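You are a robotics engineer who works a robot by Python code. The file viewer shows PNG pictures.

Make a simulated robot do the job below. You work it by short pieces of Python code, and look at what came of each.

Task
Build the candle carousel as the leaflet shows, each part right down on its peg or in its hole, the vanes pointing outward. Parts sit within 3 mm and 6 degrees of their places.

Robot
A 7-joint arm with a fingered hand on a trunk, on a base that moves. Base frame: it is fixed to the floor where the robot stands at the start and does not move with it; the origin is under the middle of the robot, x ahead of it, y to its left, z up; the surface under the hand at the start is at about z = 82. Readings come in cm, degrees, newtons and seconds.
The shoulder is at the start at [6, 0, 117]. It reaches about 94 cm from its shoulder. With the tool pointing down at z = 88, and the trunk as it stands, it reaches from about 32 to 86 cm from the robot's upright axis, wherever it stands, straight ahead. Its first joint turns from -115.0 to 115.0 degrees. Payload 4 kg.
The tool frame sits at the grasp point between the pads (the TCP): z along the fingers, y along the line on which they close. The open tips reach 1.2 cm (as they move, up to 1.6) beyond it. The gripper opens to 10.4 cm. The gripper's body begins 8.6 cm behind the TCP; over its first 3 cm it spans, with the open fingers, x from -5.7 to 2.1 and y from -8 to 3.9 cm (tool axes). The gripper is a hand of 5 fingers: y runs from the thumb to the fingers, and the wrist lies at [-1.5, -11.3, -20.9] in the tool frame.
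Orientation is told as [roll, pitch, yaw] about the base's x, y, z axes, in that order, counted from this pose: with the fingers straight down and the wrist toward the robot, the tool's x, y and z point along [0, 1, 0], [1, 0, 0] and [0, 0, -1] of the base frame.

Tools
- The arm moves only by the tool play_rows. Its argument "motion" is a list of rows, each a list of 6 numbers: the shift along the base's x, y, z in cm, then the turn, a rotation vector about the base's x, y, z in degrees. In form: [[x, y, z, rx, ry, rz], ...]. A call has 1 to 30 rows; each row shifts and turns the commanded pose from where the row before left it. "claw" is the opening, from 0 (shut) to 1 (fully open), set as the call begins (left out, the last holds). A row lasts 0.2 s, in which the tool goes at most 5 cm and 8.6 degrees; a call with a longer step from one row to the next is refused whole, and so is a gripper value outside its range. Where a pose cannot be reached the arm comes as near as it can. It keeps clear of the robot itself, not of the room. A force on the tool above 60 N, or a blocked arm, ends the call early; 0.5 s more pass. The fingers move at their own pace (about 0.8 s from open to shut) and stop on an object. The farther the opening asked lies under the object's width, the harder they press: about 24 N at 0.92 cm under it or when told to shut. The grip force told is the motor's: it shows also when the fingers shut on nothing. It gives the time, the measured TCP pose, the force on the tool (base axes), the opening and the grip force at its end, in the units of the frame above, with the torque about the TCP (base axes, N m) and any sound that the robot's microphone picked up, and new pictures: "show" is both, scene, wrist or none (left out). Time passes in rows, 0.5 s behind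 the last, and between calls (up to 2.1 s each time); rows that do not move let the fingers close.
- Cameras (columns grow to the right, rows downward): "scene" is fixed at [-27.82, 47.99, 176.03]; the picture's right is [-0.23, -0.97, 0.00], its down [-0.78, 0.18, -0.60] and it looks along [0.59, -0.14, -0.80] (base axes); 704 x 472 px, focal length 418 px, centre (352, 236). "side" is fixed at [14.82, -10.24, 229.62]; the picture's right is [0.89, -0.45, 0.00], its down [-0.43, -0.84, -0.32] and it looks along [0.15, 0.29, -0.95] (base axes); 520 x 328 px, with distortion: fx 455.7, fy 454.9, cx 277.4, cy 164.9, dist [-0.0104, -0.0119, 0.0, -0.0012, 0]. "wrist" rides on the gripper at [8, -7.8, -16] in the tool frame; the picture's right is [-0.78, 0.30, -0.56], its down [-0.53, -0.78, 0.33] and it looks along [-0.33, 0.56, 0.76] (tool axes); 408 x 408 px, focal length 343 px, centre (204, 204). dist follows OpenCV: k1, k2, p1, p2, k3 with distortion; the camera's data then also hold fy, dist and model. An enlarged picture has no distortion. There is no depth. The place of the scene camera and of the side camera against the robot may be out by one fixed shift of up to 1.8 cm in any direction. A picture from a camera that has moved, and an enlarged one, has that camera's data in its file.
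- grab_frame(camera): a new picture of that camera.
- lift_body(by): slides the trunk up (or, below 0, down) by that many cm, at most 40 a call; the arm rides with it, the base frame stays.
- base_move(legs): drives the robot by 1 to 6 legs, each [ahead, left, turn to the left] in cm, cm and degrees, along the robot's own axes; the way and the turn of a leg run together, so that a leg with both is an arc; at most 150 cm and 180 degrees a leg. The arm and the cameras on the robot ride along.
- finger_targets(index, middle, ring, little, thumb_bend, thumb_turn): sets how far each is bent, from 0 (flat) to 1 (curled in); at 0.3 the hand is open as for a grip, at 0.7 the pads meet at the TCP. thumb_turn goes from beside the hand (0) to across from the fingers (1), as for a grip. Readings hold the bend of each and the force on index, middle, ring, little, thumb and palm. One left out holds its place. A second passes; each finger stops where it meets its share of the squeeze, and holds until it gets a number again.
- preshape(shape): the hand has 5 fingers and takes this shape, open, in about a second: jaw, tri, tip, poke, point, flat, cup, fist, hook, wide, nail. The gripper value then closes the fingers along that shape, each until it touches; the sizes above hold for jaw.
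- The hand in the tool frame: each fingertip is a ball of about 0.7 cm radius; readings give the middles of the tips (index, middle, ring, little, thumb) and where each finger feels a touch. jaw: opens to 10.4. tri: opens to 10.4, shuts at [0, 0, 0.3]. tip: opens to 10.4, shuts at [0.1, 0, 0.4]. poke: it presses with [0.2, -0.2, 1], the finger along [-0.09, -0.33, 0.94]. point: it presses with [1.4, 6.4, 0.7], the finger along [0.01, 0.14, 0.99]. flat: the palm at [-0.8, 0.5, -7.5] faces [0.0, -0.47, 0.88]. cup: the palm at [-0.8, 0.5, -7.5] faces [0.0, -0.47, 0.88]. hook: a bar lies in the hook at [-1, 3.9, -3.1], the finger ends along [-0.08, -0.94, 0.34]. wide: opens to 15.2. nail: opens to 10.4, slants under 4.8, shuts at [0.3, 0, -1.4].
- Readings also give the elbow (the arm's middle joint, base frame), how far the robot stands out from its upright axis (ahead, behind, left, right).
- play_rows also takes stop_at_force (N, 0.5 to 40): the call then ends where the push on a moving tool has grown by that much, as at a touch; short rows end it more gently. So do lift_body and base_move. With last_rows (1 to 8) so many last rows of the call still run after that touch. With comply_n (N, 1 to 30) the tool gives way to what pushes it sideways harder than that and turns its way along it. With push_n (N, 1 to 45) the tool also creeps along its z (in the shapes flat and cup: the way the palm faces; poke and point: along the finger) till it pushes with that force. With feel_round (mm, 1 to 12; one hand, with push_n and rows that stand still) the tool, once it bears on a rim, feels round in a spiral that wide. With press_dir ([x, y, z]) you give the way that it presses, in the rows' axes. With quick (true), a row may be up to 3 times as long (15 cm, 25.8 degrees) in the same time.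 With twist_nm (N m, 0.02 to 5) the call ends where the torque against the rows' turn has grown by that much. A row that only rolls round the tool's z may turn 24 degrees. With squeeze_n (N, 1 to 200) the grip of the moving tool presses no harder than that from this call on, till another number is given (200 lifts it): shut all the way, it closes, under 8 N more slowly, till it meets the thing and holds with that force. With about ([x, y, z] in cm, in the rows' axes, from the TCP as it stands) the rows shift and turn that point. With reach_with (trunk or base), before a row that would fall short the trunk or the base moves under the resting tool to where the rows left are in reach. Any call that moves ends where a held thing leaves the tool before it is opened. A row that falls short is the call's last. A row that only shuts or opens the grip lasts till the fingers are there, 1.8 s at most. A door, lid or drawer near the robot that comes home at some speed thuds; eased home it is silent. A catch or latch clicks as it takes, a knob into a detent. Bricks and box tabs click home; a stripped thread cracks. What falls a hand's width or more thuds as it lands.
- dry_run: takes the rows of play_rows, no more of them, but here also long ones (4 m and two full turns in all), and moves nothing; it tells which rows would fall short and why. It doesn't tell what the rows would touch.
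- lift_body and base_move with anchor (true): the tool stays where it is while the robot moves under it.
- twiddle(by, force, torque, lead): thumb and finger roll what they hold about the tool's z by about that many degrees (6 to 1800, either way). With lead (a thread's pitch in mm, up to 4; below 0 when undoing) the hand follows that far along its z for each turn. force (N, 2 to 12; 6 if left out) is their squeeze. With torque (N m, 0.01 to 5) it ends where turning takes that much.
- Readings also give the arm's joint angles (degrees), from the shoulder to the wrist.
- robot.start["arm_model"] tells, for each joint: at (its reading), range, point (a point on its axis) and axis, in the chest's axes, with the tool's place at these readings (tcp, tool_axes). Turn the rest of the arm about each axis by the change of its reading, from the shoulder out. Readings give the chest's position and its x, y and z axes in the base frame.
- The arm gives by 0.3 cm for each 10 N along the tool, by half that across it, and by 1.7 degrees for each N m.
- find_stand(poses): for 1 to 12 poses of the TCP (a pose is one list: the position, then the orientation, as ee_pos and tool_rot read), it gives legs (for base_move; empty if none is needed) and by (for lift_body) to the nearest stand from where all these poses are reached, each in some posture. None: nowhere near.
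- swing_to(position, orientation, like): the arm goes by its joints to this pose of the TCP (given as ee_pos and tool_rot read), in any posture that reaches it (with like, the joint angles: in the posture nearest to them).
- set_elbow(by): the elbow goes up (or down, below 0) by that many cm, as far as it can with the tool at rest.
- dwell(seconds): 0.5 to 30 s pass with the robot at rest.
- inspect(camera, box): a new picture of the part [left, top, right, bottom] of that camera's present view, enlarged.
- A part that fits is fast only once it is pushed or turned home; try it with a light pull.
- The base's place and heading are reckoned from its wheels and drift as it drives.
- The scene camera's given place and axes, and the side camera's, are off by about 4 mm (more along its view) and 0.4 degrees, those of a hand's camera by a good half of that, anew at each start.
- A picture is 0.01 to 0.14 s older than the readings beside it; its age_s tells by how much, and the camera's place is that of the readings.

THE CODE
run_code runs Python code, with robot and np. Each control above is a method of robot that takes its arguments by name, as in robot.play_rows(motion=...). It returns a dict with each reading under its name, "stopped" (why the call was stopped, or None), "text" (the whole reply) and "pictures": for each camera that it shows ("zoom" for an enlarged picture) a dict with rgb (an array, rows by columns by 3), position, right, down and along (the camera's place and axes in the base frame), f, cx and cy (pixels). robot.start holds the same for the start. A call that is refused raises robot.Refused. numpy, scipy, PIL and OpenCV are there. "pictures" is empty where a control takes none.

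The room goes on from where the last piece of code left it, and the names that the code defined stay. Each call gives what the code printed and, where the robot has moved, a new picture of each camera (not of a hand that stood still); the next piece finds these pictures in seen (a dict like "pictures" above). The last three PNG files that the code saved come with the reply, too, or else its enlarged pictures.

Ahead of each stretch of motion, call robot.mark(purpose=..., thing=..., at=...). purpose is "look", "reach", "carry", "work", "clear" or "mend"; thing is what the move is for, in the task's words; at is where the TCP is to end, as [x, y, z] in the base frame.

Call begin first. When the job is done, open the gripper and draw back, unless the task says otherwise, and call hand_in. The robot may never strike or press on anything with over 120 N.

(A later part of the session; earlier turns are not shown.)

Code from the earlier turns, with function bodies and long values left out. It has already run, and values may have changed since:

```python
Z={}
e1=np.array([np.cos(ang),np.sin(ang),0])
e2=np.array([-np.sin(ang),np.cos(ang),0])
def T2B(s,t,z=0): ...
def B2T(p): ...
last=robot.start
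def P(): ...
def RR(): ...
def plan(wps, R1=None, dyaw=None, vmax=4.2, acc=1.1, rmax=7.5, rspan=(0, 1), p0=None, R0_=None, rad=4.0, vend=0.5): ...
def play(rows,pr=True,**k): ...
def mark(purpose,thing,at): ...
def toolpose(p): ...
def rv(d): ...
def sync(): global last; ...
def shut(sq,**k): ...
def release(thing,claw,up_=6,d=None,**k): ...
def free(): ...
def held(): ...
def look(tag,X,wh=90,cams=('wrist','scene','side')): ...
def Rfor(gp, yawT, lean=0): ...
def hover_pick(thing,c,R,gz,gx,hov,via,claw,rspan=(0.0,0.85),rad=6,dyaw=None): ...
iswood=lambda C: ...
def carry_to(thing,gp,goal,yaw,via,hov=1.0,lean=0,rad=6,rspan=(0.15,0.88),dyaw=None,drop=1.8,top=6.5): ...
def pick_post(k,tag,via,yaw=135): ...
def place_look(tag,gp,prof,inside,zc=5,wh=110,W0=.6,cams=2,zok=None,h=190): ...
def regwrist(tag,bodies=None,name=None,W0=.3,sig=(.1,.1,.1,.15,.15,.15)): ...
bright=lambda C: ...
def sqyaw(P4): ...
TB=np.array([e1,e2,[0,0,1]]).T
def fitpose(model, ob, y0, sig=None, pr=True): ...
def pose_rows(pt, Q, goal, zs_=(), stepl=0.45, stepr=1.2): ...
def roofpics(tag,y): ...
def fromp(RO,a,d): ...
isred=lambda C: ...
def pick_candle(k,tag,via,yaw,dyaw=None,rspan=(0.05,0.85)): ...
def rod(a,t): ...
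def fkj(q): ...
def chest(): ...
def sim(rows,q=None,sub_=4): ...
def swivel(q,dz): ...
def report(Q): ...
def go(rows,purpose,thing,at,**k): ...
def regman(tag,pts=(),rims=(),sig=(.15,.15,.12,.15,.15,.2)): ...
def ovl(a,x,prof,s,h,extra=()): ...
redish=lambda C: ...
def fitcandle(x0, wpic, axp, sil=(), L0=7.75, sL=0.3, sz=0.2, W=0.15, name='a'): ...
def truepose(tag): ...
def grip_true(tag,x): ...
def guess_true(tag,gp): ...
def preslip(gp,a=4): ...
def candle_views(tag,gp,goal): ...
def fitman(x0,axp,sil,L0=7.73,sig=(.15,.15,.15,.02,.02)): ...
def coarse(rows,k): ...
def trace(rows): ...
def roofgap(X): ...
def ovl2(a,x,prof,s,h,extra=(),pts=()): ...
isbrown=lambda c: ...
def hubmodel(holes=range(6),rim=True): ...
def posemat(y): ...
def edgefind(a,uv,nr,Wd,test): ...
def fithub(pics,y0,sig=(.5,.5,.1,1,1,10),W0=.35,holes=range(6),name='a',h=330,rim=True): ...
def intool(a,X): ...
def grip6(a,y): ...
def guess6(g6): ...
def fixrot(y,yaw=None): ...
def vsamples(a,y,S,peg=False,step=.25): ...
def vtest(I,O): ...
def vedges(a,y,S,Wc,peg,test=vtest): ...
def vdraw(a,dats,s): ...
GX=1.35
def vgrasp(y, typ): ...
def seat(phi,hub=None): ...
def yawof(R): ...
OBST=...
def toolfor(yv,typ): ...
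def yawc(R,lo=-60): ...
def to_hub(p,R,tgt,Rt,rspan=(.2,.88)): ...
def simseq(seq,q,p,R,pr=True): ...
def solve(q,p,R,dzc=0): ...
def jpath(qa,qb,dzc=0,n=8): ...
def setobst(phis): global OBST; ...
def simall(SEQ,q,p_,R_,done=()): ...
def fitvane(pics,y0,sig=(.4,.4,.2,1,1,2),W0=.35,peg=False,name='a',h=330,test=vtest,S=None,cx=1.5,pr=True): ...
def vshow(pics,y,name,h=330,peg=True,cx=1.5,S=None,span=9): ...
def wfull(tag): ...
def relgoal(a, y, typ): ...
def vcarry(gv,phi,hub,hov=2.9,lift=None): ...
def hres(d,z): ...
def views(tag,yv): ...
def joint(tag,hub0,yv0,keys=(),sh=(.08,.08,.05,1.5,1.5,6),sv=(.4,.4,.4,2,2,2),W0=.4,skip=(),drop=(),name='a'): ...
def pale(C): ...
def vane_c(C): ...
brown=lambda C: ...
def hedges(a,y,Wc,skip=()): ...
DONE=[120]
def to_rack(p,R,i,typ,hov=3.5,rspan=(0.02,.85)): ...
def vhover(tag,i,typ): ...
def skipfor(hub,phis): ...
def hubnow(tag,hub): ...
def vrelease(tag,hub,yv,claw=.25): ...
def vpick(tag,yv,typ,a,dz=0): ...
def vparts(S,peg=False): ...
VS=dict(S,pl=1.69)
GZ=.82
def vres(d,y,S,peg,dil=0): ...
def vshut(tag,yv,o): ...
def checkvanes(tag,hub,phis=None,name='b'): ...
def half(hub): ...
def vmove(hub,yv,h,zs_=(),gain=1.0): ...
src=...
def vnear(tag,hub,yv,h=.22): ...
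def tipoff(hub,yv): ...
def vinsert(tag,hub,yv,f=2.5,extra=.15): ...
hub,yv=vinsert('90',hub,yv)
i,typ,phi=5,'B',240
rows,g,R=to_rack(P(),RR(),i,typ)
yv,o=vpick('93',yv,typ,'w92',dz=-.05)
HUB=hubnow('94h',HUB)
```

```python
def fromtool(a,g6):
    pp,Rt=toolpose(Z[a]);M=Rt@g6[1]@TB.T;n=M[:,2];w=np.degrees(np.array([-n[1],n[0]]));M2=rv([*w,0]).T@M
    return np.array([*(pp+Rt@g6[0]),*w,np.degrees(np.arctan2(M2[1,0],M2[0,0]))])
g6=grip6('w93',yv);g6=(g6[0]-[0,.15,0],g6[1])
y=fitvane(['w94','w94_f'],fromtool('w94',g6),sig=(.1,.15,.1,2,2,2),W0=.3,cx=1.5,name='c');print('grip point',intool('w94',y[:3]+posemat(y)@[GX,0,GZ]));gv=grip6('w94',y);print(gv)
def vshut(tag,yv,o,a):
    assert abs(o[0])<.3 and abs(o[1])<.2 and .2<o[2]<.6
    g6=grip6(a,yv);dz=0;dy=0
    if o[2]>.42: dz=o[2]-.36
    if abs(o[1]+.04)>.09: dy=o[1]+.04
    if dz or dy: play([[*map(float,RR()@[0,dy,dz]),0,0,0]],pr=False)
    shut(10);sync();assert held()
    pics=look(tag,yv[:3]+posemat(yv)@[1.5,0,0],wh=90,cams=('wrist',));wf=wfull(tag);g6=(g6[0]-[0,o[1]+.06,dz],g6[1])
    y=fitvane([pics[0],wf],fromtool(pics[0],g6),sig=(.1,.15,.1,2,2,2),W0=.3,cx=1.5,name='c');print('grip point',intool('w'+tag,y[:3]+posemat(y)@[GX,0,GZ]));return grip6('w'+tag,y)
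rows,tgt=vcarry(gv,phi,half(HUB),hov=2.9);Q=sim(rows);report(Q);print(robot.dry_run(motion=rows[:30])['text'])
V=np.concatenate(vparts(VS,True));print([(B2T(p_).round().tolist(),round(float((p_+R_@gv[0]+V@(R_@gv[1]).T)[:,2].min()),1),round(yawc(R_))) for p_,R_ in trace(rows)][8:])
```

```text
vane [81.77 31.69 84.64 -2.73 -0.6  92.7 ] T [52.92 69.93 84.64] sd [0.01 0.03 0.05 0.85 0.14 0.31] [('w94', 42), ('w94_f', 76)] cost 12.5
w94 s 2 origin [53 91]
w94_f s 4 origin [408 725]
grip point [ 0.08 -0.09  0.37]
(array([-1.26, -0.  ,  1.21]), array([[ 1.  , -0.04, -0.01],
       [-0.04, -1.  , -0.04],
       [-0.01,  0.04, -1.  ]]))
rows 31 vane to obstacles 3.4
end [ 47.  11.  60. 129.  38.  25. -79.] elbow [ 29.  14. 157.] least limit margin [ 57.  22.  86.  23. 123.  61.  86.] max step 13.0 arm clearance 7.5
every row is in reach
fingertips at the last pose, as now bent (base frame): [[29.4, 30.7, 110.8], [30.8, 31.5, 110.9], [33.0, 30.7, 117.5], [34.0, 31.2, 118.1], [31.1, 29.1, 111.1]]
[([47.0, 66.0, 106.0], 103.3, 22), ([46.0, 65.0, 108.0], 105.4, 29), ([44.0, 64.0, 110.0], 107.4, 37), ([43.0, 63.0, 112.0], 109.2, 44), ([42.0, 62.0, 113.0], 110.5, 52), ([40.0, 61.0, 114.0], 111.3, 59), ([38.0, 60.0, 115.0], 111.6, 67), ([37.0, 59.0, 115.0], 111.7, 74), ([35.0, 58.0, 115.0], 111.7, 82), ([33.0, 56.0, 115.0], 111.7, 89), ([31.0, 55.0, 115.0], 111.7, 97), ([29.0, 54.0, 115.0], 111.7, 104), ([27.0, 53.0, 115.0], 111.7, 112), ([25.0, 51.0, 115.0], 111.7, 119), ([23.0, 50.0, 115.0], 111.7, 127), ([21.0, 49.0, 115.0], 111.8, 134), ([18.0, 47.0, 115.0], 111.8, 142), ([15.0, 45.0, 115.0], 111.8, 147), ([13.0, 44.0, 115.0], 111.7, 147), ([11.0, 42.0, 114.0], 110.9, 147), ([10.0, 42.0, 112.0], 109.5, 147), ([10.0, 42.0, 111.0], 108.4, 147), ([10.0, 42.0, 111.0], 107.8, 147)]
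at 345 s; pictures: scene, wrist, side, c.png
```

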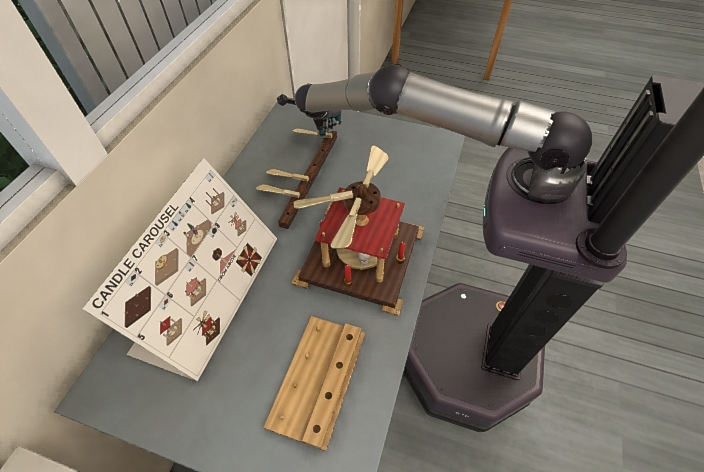

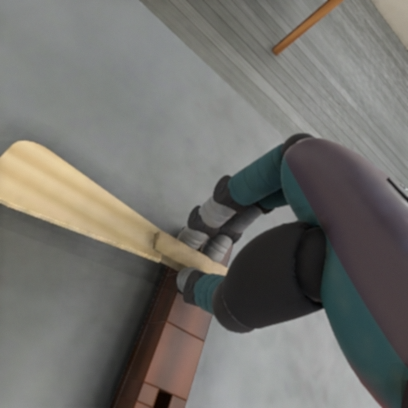

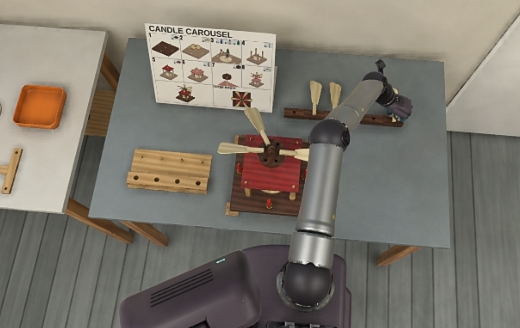

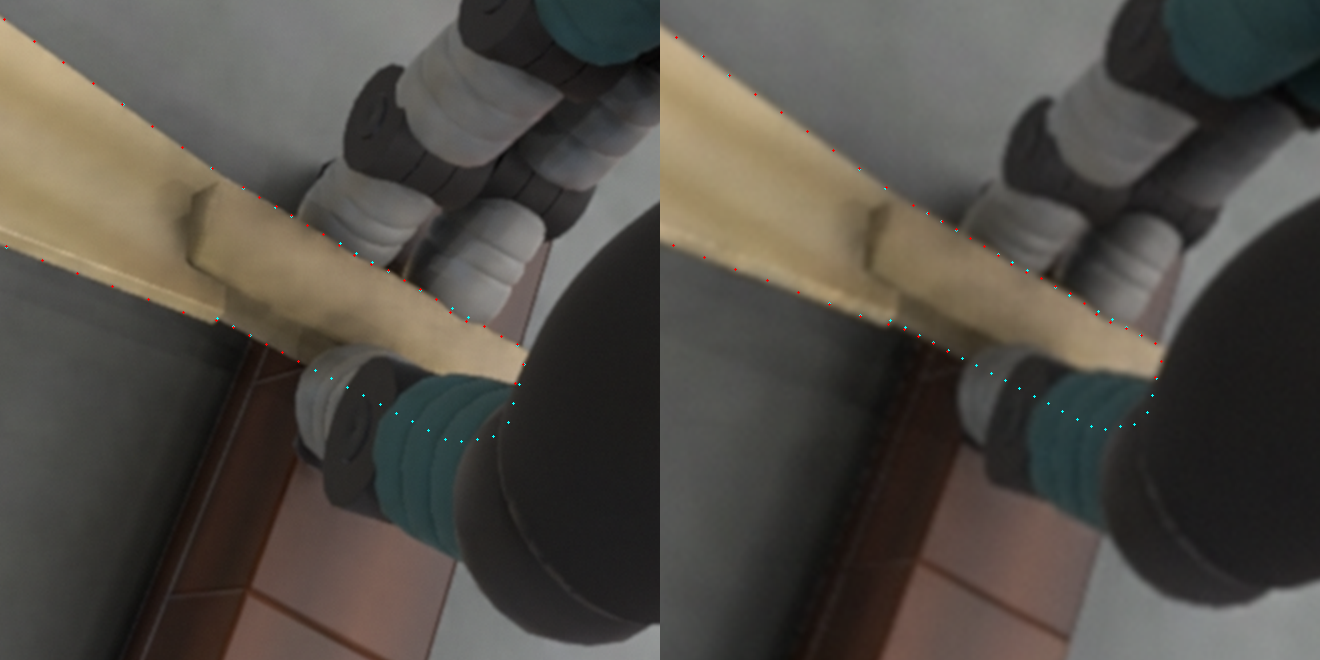

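```python
def vcarry(gv,phi,hub,hov=2.9,ease=(0,0,0)):
    sync();ys=seat(phi,hub);Rt=posemat(ys)@gv[1].T;tgt=ys[:3]+hov*posemat(ys)[:,2]-Rt@gv[0];p=P()+ease;R=RR();ax=np.array([0,0,1.])+.02*e2
    s_,t_,_=B2T(p);a=B2T(tgt)[:2];b=np.array([max(s_,22),t_-2]);mid=T2B(*(0.25*a+0.75*b),114.8)
    for rm in(7.5,8,8.4):
        rows=plan([p+9*ax,mid,tgt+[0,0,4],tgt],Rt,p0=p,rad=5,vmax=3.8,acc=.55,vend=.3,rmax=rm,rspan=(.16,.9),dyaw=yawc(Rt)-yawc(R))
        if len(rows)<=29: break
    if np.any(ease): rows=[[*map(float,np.array(ease)+[0,0,.15]),0.,0.,0.]]+rows;rows[1][2]-=.15
    V=np.concatenate(vparts(VS,True));tr=trace(rows);worst=min(np.linalg.norm((p_+R_@gv[0]+V@(R_@gv[1]).T)[:,None]-np.array([o[0] for o in OBST]),axis=2).min() for p_,R_ in tr[:-4]);print('rows',len(rows),'vane to obstacles %.1f'%worst)
    return rows,tgt
rows,tgt=vcarry(gv,phi,half(HUB),hov=2.9,ease=.12*e1);go(rows,'carry','vane',tgt-[0,0,2.9]);print(tgt)
y0=guess6(gv);views('95',y0);hub,yv,_=joint('95',HUB,y0,W0=.5,skip=skipfor(HUB,DONE),sv=(.4,.4,.4,3,3,3),sh=(.04,.04,.04,1,1,4),drop=('si_95',))
vshow(['sc_95t','si_95t','w95_f'],yv,'b',h=300,cx=5,span=16)
```

```text
rows 30 vane to obstacles 3.4
end [ 46.  10.  58. 129.  39.  25. -80.] elbow [ 29.  14. 157.] least limit margin [ 59.  22.  88.  23. 122.  61.  86.] max step 14.0 arm clearance 7.5
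t 352.5 pos [ 30.52  30.23 110.81] T [ 10.08  41.76 110.81] rot [-0.7, 2.3, 115.6] F [-0.3, -1.0, -1.1] M [0.01, -0.04, -0.01] gap 0.59 grip 9.9 ff [5.5, 4.2, 0.1, 0.0, 9.6, 0.0] stop None
   > touch: [[0.85, 0.48, 0.47], [-0.9, 0.54, 0.35], -, -, [0.01, -0.76, 0.22]]
   > joints allow a turn about the tool's z of: [20.0, -190.0]
now [ 30.55  30.29 110.81] [ -0.64   2.1  115.69] [46.6, 11.0, 59.2, 129.0, 37.8, 24.9, -79.0]
[ 30.82  30.29 110.69]
hub [ 34.67  32.23 104.39   0.    -0.11 119.97] 
vane [  31.8    30.49  109.53   -3.45   -1.62 -121.01] sd [0.01 0.01 0.02 0.18 0.15 0.07] 
wrist [-0.03 -0.22 -0.09 -0.04 -0.02 -0.01] {} [('w95', 15), ('sc_95', 36)] [('w95', 35), ('w95_f', 74), ('sc_95', 70), ('sc_95t', 71), ('si_95t', 69)] cost 27.1
peg tip from hole (out, left, up) [0.35 0.29 1.26] turn [ 3.76 -0.27 -0.98]
sc_95t s 1 origin [ 21 -84]
si_95t s 2 origin [288 -18]
w95_f s 2 origin [-31 175]
at 353 s; pictures: scene, wrist, side, a.png, b.png
```

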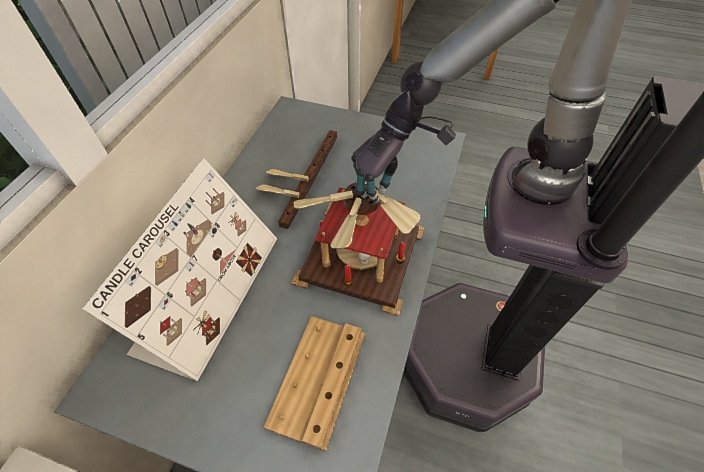

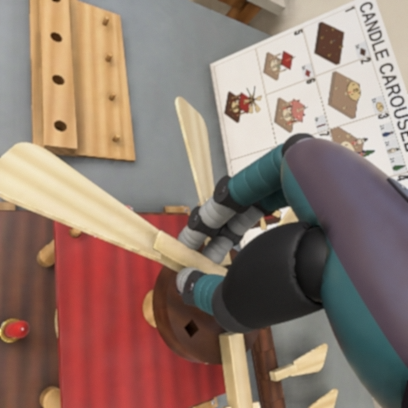

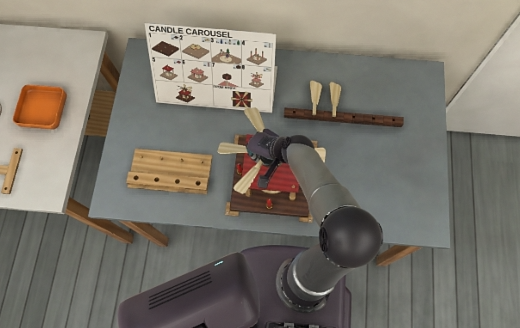

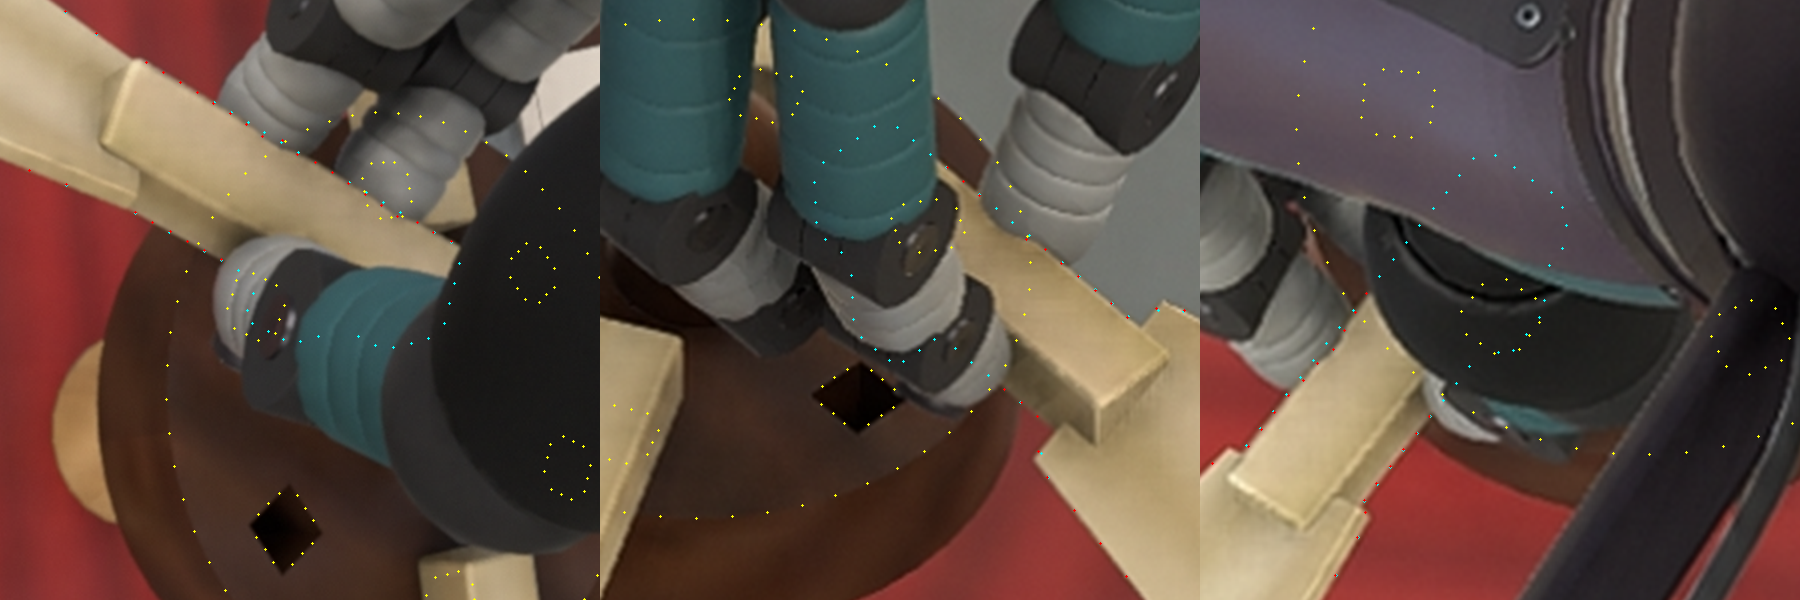

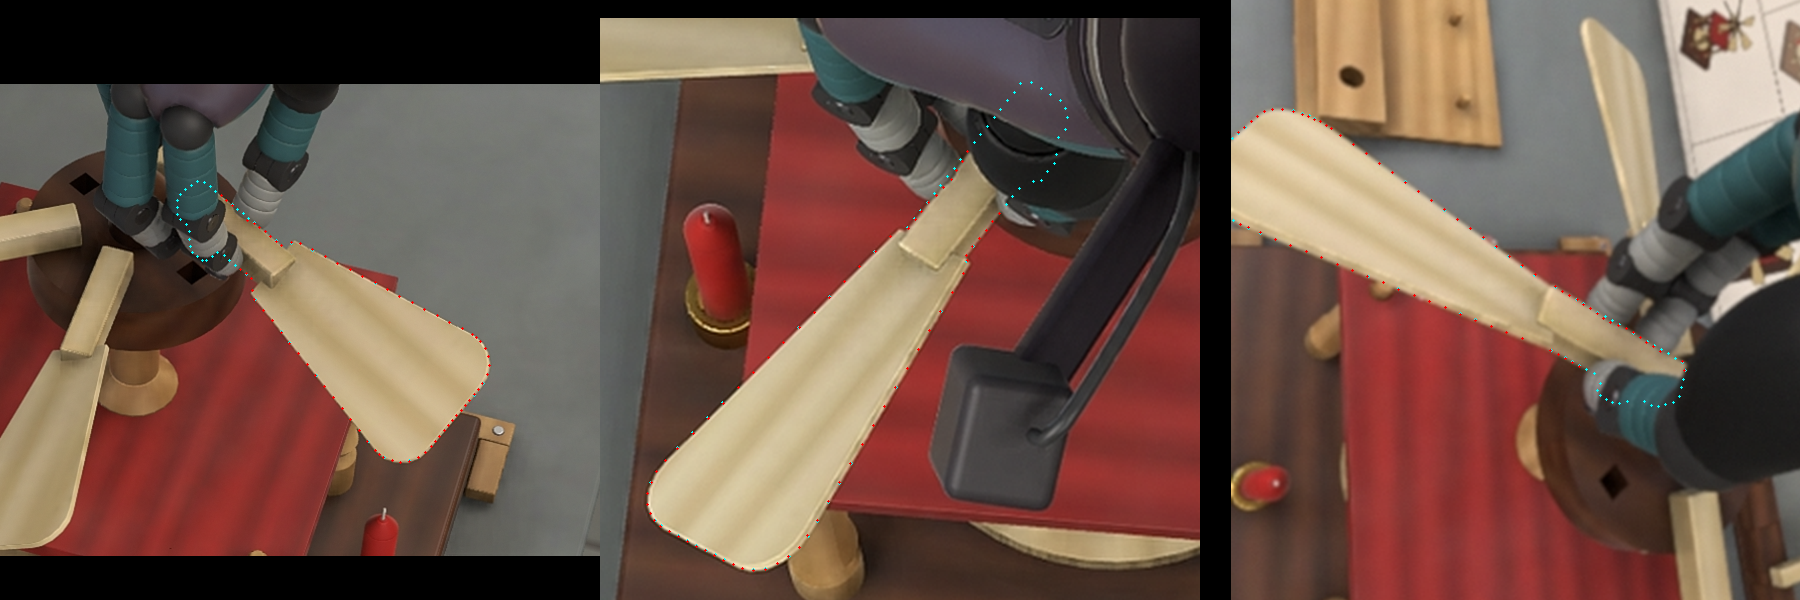

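```python
TIGHT=(.012,.012,.012,.3,.3,.4)
hub,yv,_=joint('95',HUB,yv,W0=.2,skip=skipfor(HUB,DONE),sh=TIGHT,name=None)
def vnear(tag,hub,yv,h=.24,drop=None):
    rows,end,y1=vmove(hub,yv,h);t=robot.dry_run(motion=rows)['text'];assert 'every row' in t,t
    mark('carry','vane',end-[0,0,1.7+h]);play(rows,stop_at_force=2.5)
    views(tag,y1);return joint(tag,HUB,y1,W0=.3,skip=skipfor(hub,DONE),sh=TIGHT,drop=('si_'+tag,) if drop is None else drop)[:2]
hub,yv=vnear('96',hub,yv,drop=())
```

```text
hub [ 34.65  32.23 104.41   0.01  -0.07 119.97] 
vane [  31.8    30.49  109.54   -3.49   -1.7  -120.99] sd [0.01 0.01 0.02 0.16 0.13 0.06] 
wrist [-0.05 -0.23 -0.12  0.03 -0.06  0.03] {} [('w95', 15), ('sc_95', 36)] [('w95', 35), ('w95_f', 73), ('sc_95', 70), ('si_95', 40), ('sc_95t', 71), ('si_95t', 69)] cost 30.8
peg tip from hole (out, left, up) [0.34 0.3  1.24] turn [ 3.85 -0.19 -0.95]
t 353.8 pos [ 30.95  30.44 109.81] T [ 10.34  42.16 109.81] rot [-0.7, -1.8, 116.6] F [0.1, -1.2, -0.4] M [-0.02, -0.02, 0.03] gap 0.58 grip 10.2 ff [5.3, 4.4, 0.0, 0.1, 9.7, 0.0] stop None
   > touch: [[0.93, 0.44, 0.43], [-0.91, 0.6, 0.4], -, -, [0.0, -0.71, 0.26]]
   > joints allow a turn about the tool's z of: [30.0, -200.0]
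hub [ 34.65  32.23 104.41  -0.    -0.14 119.95] 
vane [  32.11   30.86  108.58   -0.39   -0.01 -118.81] sd [0.01 0.01 0.02 0.16 0.14 0.06] 
wrist [ 0.06 -0.17 -0.01  0.07  0.08  0.09] {} [('w96', 17), ('sc_96', 26)] [('w96', 34), ('w96_f', 73), ('sc_96', 71), ('si_96', 45), ('sc_96t', 68), ('si_96t', 73)] cost 30.7
peg tip from hole (out, left, up) [-0.11  0.03  0.29] turn [ 0.28 -0.3   1.24]
at 354 s; pictures: scene, wrist, side, a.png
```

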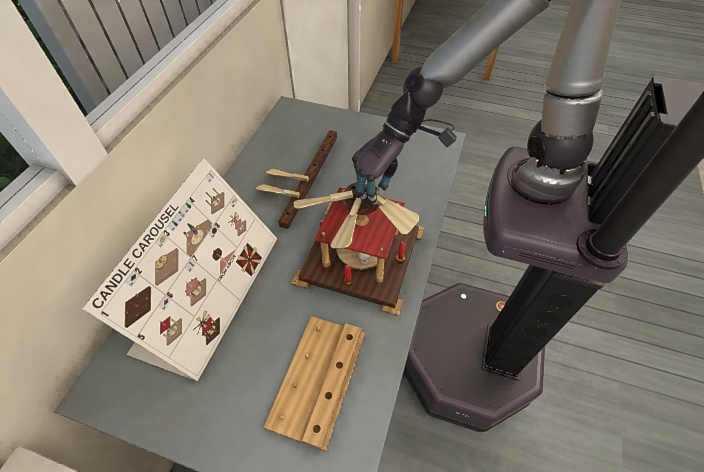

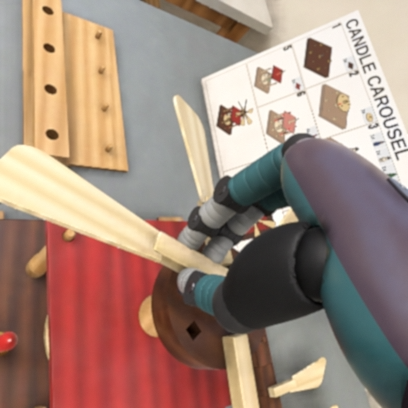

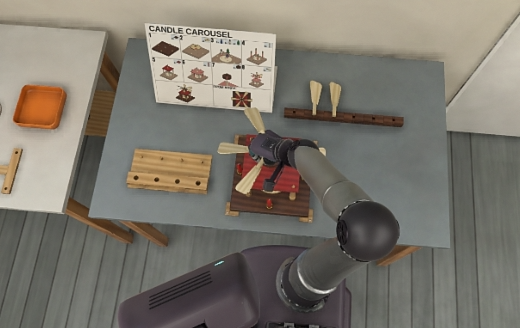

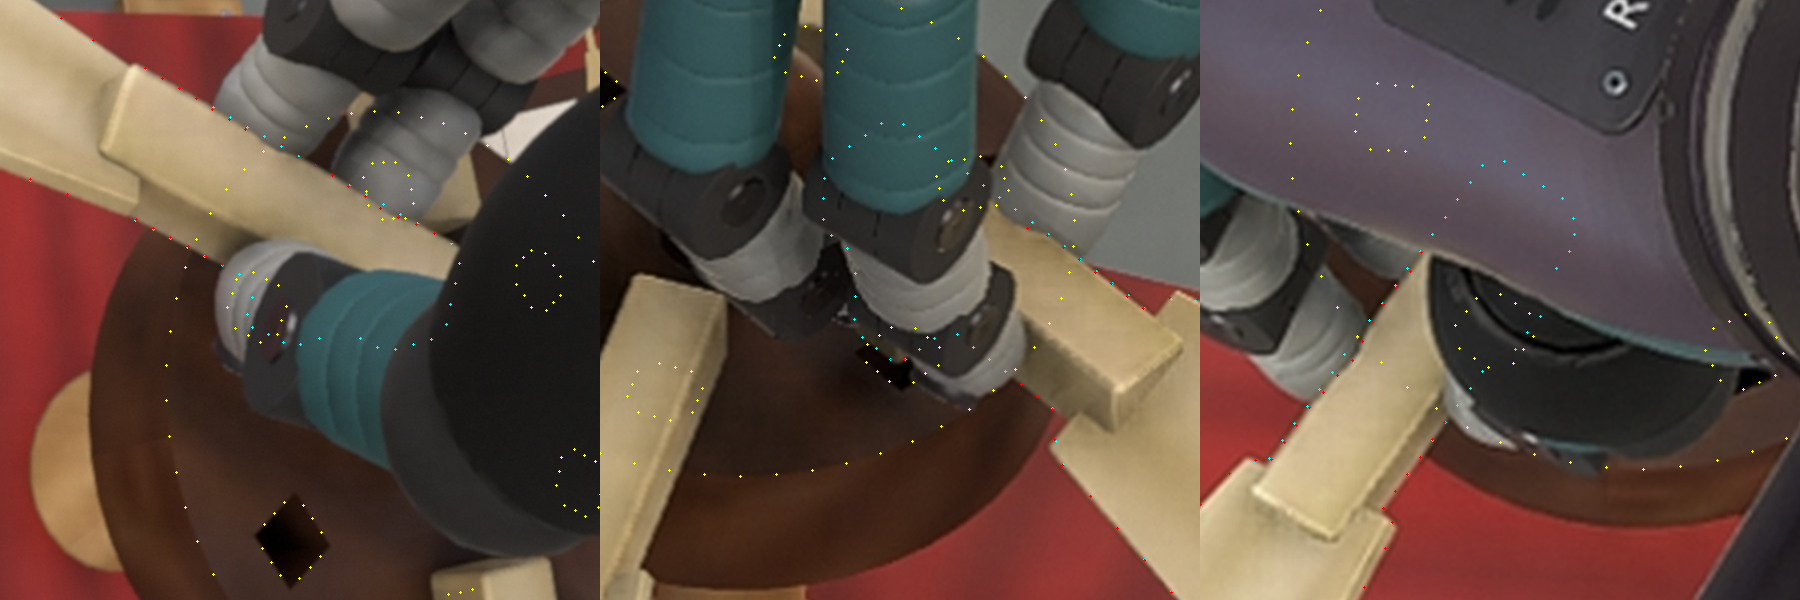

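```python
src=src.replace("drop=(),name='a'):","drop=(),name='a',peg=True):").replace("S,Wc,True)","S,Wc,peg)").replace("S2,True,.01)","S2,peg,.01)").replace("S,.07,True)","S,.07,peg)");exec(src)
def vinsert(tag,hub,yv,f=3,extra=.35,drop=None):
    h=float(np.clip(tipoff(hub,yv)[2],.1,.15));zs_=[.06,.1,.14,.2]+[(h+VS['pl']+extra-.5)/8]*8
    rows,end,y1=vmove(hub,yv,h,zs_,gain=.7);t=robot.dry_run(motion=rows)['text'];assert 'every row' in t,t
    p0=P();mark('carry','vane',end+[0,0,extra]);play(rows,stop_at_force=f);sync()
    y1[:3]+=P()-end;print('tool went down %.2f'%(p0[2]-P()[2]));y1[:2]=seat(yv[5],hub)[:2]
    views(tag,y1);return joint(tag,half(hub),y1,W0=.3,sh=(.07,.07,.03,2,2,4),skip=skipfor(hub,DONE),drop=('si_'+tag,) if drop is None else drop,peg=False)[:2]
def vrelease(tag,hub,yv,claw=.25):
    release('vane',claw,4.2);assert free(),last['text']
    ys=seat(yv[5],hub);ys[2]+=.05;views(tag,ys);DONE.append(round(yv[5]/60)*60%360);setobst(DONE)
    h,y,_=joint(tag,hub,ys,W0=.3,sh=(.07,.07,.03,2,2,8),sv=(.3,.3,.2,3,3,8),name=None,skip=skipfor(hub,DONE),drop=('si_'+tag,),peg=False)
    vshow(['w'+tag+'_f','sc_'+tag+'t','si_'+tag+'t'],y,'a',h=300,cx=4,span=18,peg=False);return h,y
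hub,yv=vinsert('97',hub,yv,drop=())
```

```text
t 357.4 pos [ 30.75  30.37 107.82] T [ 10.2   42.   107.82] rot [-0.9, -2.0, 115.9] F [-1.3, 0.2, 1.2] M [-0.02, 0.01, 0.01] gap 0.58 grip 10.3 ff [5.3, 4.8, 0.0, 0.0, 10.1, 0.0] stop stopped in row 14: the force on the tool changed by as much as was asked; the commanded pose now lies on the row's line, as far along as the tool got
   > touch: [[0.94, 0.57, 0.41], [-0.93, 0.63, 0.37], -, -, [0.03, -0.67, 0.35]]
   > joints allow a turn about the tool's z of: [360.0, -200.0]
   > stopped in row 14: the force on the tool changed by as much as was asked; the commanded pose now lies on the row's line, as far along as the tool got
tool went down 1.90
hub [ 34.69  32.27 104.43   1.04  -1.26 120.65] 
vane [  32.01   30.8   106.51    0.62   -1.19 -119.56] sd [0.01 0.01 0.02 0.18 0.15 0.07] 
wrist [-0.03 -0.23 -0.13 -0.16  0.03 -0.12] {} [('w97', 14), ('sc_97', 30)] [('w97', 34), ('w97_f', 74), ('sc_97', 67), ('si_97', 45), ('sc_97t', 69), ('si_97t', 73)] cost 35.5
peg tip from hole (out, left, up) [ 0.01 -0.02 -1.72] turn [ 0.33 -0.27 -0.2 ]
at 357 s; pictures: scene, wrist, side, a.png
```

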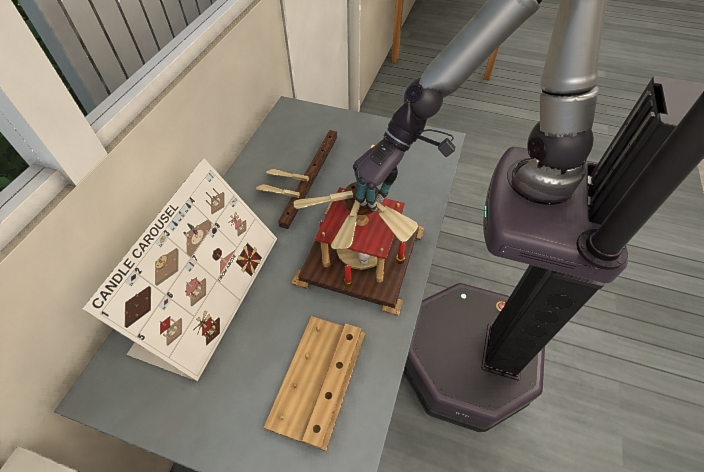

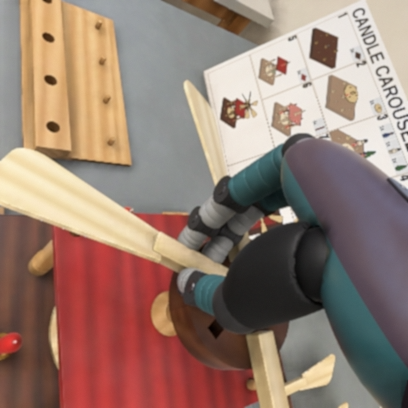

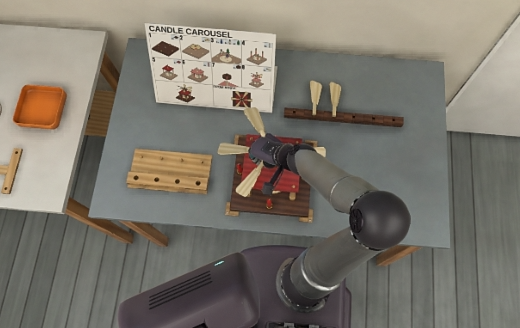

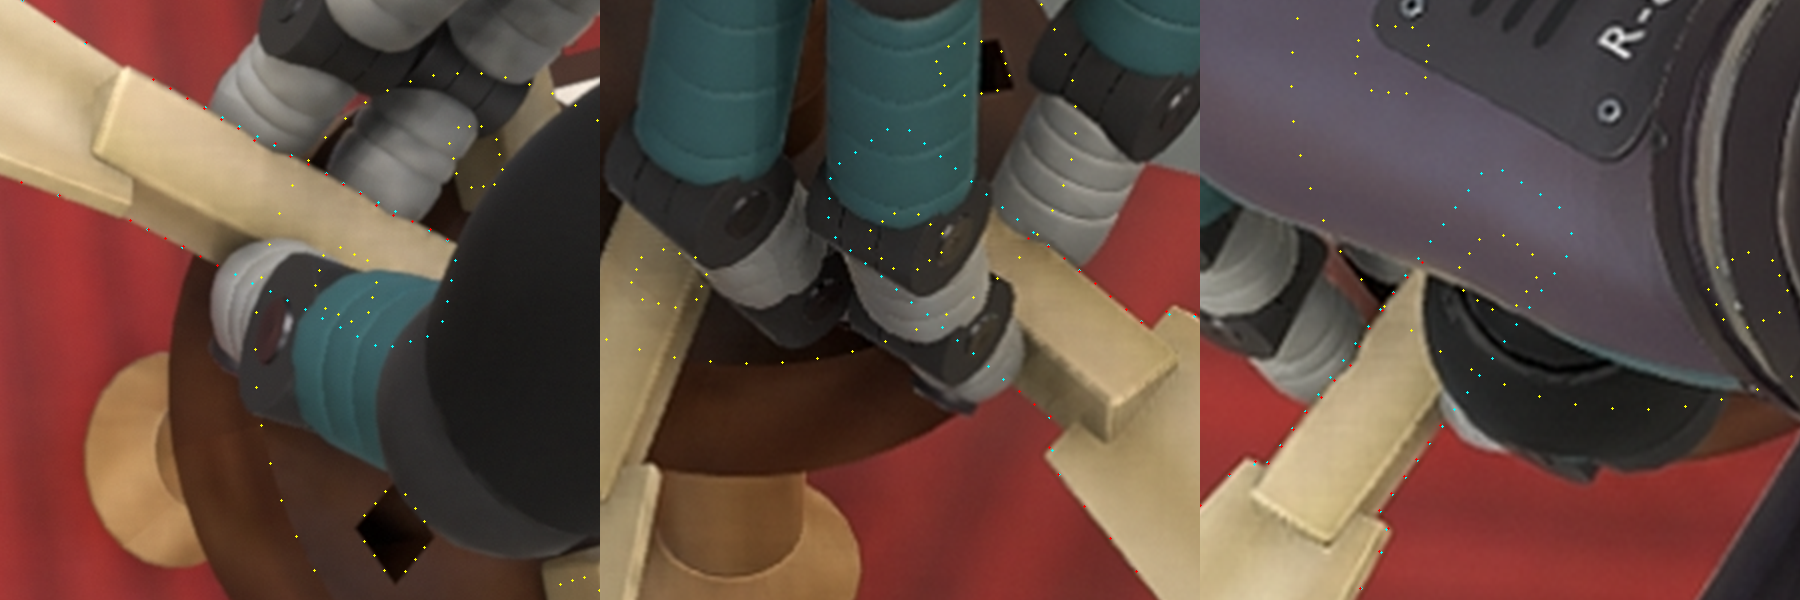

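```python
HUB,yv=vrelease('98',hub,yv)
i,typ,phi=1,'A',60;sync();rows,g,R=to_rack(P(),RR(),i,typ);go(rows,'reach','vane',g)
yv=vhover('99',i,typ);yv,o=vpick('100',yv,typ,'w99',dz=-.03);gv=vshut('101',yv,o,'w100')
HUB=hubnow('101h',HUB);checkvanes('101v',HUB)
```

```text
t 359.8 pos [ 30.67  30.46 111.87] T [ 10.09  42.03 111.87] rot [-0.9, -2.0, 115.9] F [0.1, 0.2, 0.2] M [0.0, 0.01, 0.0] gap 2.69 grip 0.1 ff [0.1, 0.0, 0.1, 0.0, 0.0, 0.0] stop None
   > joints allow a turn about the tool's z of: [40.0, -190.0]
hub [ 34.67  32.26 104.4   -0.03  -0.06 120.24] 
vane [  31.98   30.82  106.67    1.14   -2.39 -119.75] sd [0.01 0.01 0.02 0.19 0.15 0.06] 
wrist [-0.15 -0.12  0.02  0.04 -0.08 -0.04] {} [('w98', 18), ('sc_98', 33)] [('w98', 43), ('w98_f', 71), ('sc_98', 82), ('sc_98t', 85), ('si_98t', 77)] cost 17.0
peg tip from hole (out, left, up) [-0.02 -0.02 -1.62] turn [0.08 2.61 0.01]
w98_f s 2 origin [-61 227]
sc_98t s 1 origin [  -6 -102]
si_98t s 2 origin [299 -59]
end [  22.   85.   36.   36.   -0.   72. -103.] elbow [ 37.  41. 125.] least limit margin [ 54.  28.  79.  22. 118.  42.  69.] max step 9.0 arm clearance 10.7
t 364.1 pos [58.6  47.25 89.44] T [25.03 70.99 89.44] rot [2.5, 0.1, 148.0] F [-0.4, -0.4, -0.3] M [0.02, -0.02, -0.02] gap 2.69 grip 0.0 ff [0.0, 0.1, 0.0, 0.1, 0.1, 0.1] stop None
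   > joints allow a turn about the tool's z of: [210.0, -20.0]
now [58.59 47.28 89.47] [  2.56   0.03 148.19] [21.9, 84.9, 35.8, 37.4, -0.5, 71.3, -102.7]
vane [57.99 46.15 84.85 -2.28  1.47 89.95] T [25.09 69.74 84.85] sd [0.01 0.03 0.07 0.2  0.31 0.1 ] [('w99', 39), ('w99_f', 57)] cost 8.0
w99 s 2 origin [82 80]
w99_f s 5 origin [ 470 1048]
seen off by [ 0.05 -0.01  0.08]
[58.73 47.35 85.94] [58.84 47.5  85.86] [0.0, 0.0, 0.0, 0.0, 0.1, 0.1] [0.3, 0.5, 0.4]
vane [58.05 46.24 84.79 -2.3   1.49 89.95] T [25.09 69.84 84.79] sd [0.01 0.03 0.05 0.18 0.25 0.11] [('w100', 39), ('w100_f', 58)] cost 6.1
w100 s 2 origin [86 83]
w100_f s 4 origin [401 714]
grip point in tool [0.08 0.01 0.32]
t 366.9 pos [58.76 47.51 86.02] T [25.03 71.3  86.02] rot [2.5, 0.1, 148.0] F [0.1, -1.0, 0.1] M [0.02, 0.05, -0.02] gap 0.89 grip 10.1 ff [3.9, 4.3, 0.0, 0.1, 8.4, 0.0] stop None
   > mean force: [0.01, -0.03, 0.06]
   > touch: [[0.82, 0.68, 0.45], [-0.87, 0.69, 0.38], -, -, [-0.05, -0.43, 0.26]]
   > joints allow a turn about the tool's z of: [210.0, -10.0]
[[ 0.88  1.25  0.33]
 [-0.88  1.13  0.37]
 [-0.06 -1.03  0.28]]
vane [58.03 46.26 84.75 -2.24 -0.13 88.62] T [25.06 69.85 84.75] sd [0.02 0.03 0.06 0.27 0.43 0.12] [('w101', 32), ('w101_f', 50)] cost 15.1
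w101 s 2 origin [79 83]
w101_f s 4 origin [427 730]
grip point [0.09 0.03 0.35]
hub now [ 34.66  32.26 104.4    0.1   -0.26 120.26] [('sc_101h', 49), ('si_101h', 38)] cost 4.8
120 from seat (out,left,up) [0.04 0.   0.1 ] turn [ 0.22  2.6  -0.01] [94, 89]
180 from seat (out,left,up) [ 0.05 -0.02  0.09] turn [ 0.38  2.43 -0.04] [86, 91]
0 from seat (out,left,up) [ 0.05 -0.05  0.22] turn [1.47 3.52 0.2 ] [72, 98]
240 from seat (out,left,up) [ 0.05 -0.02  0.07] turn [ 0.28  2.29 -0.05] [94, 93]
at 367 s; pictures: scene, wrist, side, b.png, a.png, c.png
```

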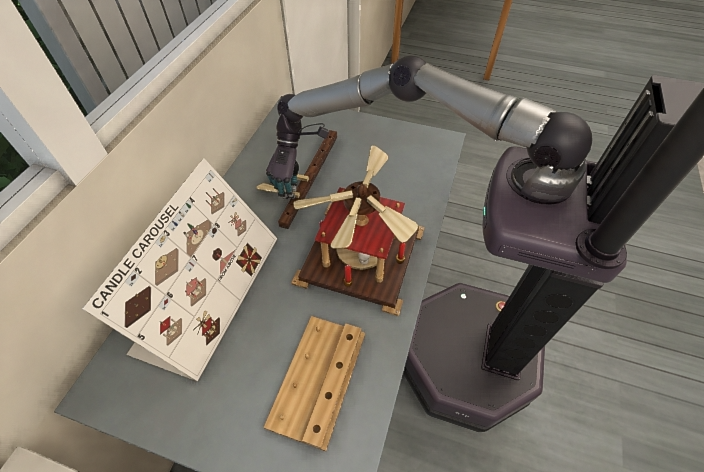

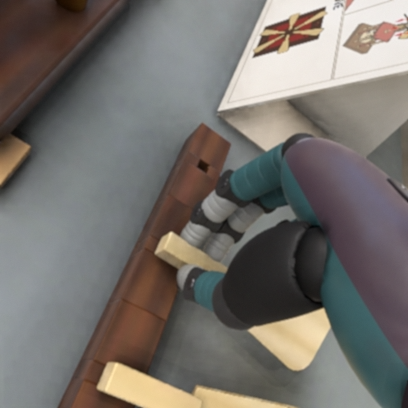

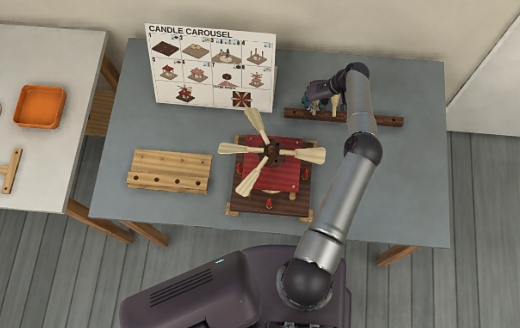

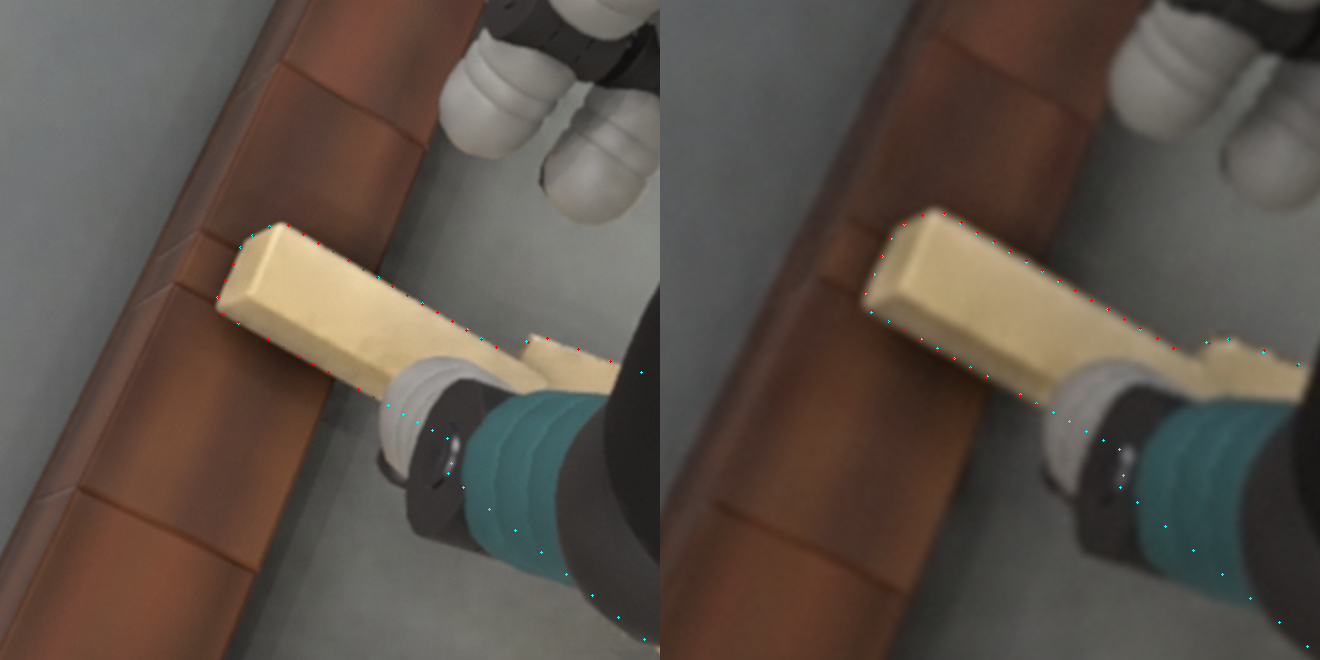

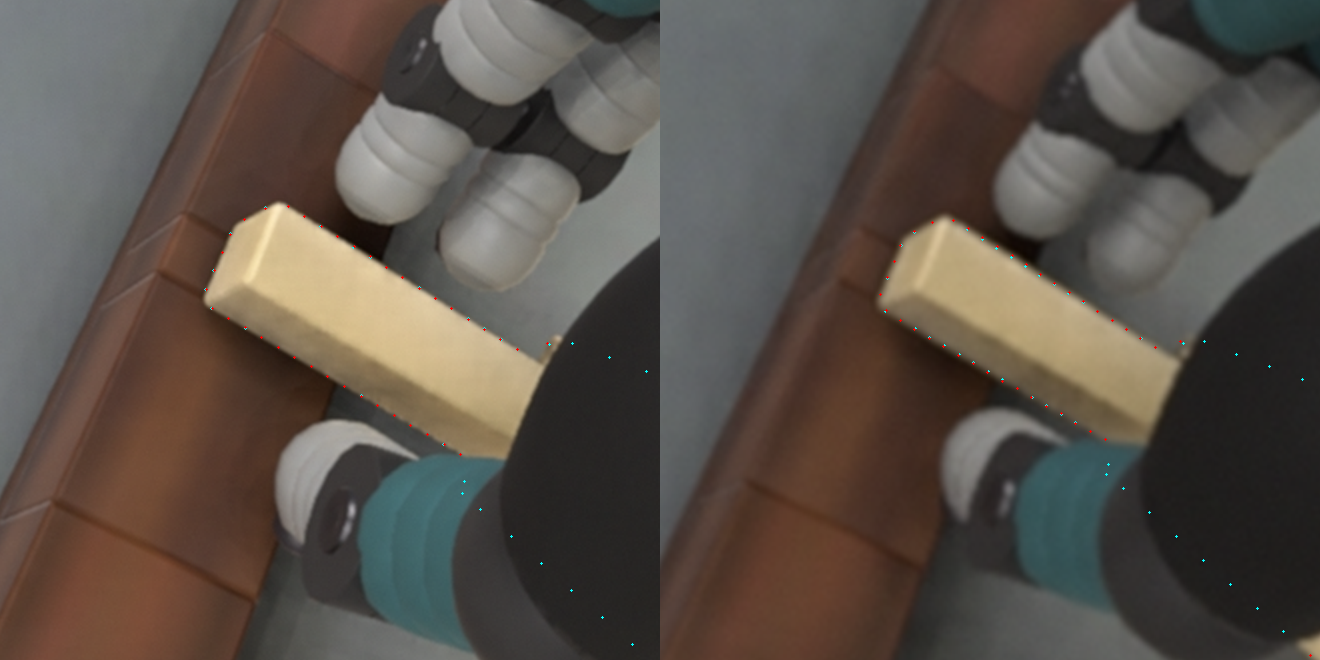

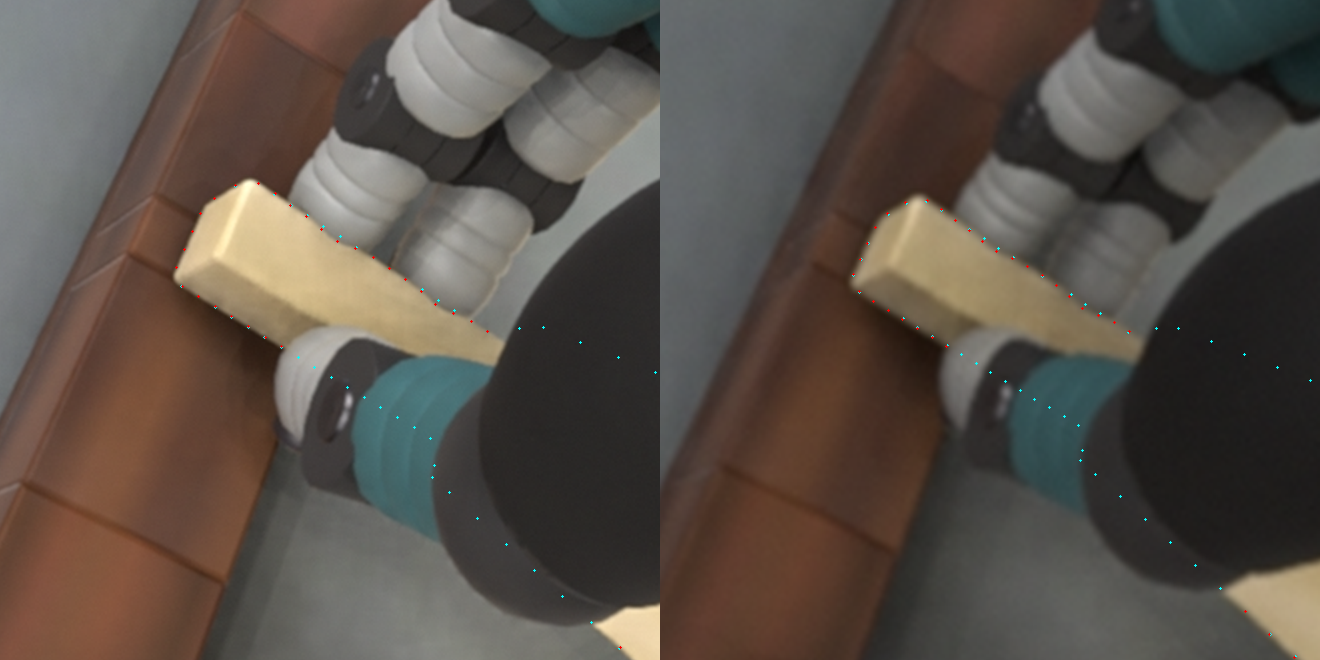

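```python
rows,tgt=vcarry(gv,phi,half(HUB),hov=2.9);go(rows,'carry','vane',tgt-[0,0,2.9]);print(tgt)
views('102',guess6(gv));y0=fromtool('w102',gv);hub,yv,_=joint('102',HUB,y0,W0=.5,skip=skipfor(HUB,DONE),sv=(.4,.4,.4,3,3,3),sh=TIGHT,drop=('si_102',))
vshow(['sc_102t','si_102t','w102_f'],yv,'b',h=300,cx=5,span=16)
```

```text
rows 19 vane to obstacles 6.1
end [ 46.  26.  52. 116.  26.  32. -82.] elbow [ 35.  20. 154.] least limit margin [ 64.  40.  94.  30. 137.  42.  68.] max step 9.0 arm clearance 8.6
t 371.4 pos [ 38.43  34.23 110.84] T [ 14.71  49.32 110.84] rot [0.9, -0.9, 120.0] F [-0.2, -0.6, -0.4] M [-0.02, 0.01, 0.02] gap 0.8 grip 10.0 ff [4.4, 4.3, 0.1, 0.1, 8.8, 0.0] stop None
   > touch: [[0.96, 0.77, 0.42], [-0.83, 0.7, 0.4], -, -, [-0.04, -0.46, 0.29]]
   > joints allow a turn about the tool's z of: [40.0, -170.0]
now [ 38.48  34.26 110.8 ] [  0.79  -1.06 120.03] [46.0, 25.9, 51.4, 115.2, 25.7, 32.1, -82.0]
[ 38.58  34.34 110.68]
hub [ 34.66  32.26 104.4    0.16  -0.2  120.28] 
vane [ 37.16  33.45 109.5   -0.19  -0.41  60.71] sd [0.01 0.01 0.01 0.16 0.1  0.07] 
wrist [-0.02 -0.12 -0.05 -0.14  0.08  0.14] {} [('w102', 31), ('sc_102', 47), ('si_102', 32)] [('w102', 30), ('w102_f', 53), ('sc_102', 59), ('sc_102t', 59), ('si_102t', 45)] cost 38.2
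peg tip from hole (out, left, up) [-0.22 -0.16  1.19] turn [-0.41 -0.02  0.43]
sc_102t s 1 origin [ 92 -20]
si_102t s 2 origin [174 113]
w102_f s 2 origin [167 285]
at 371 s; pictures: scene, wrist, side, a.png, b.png
```

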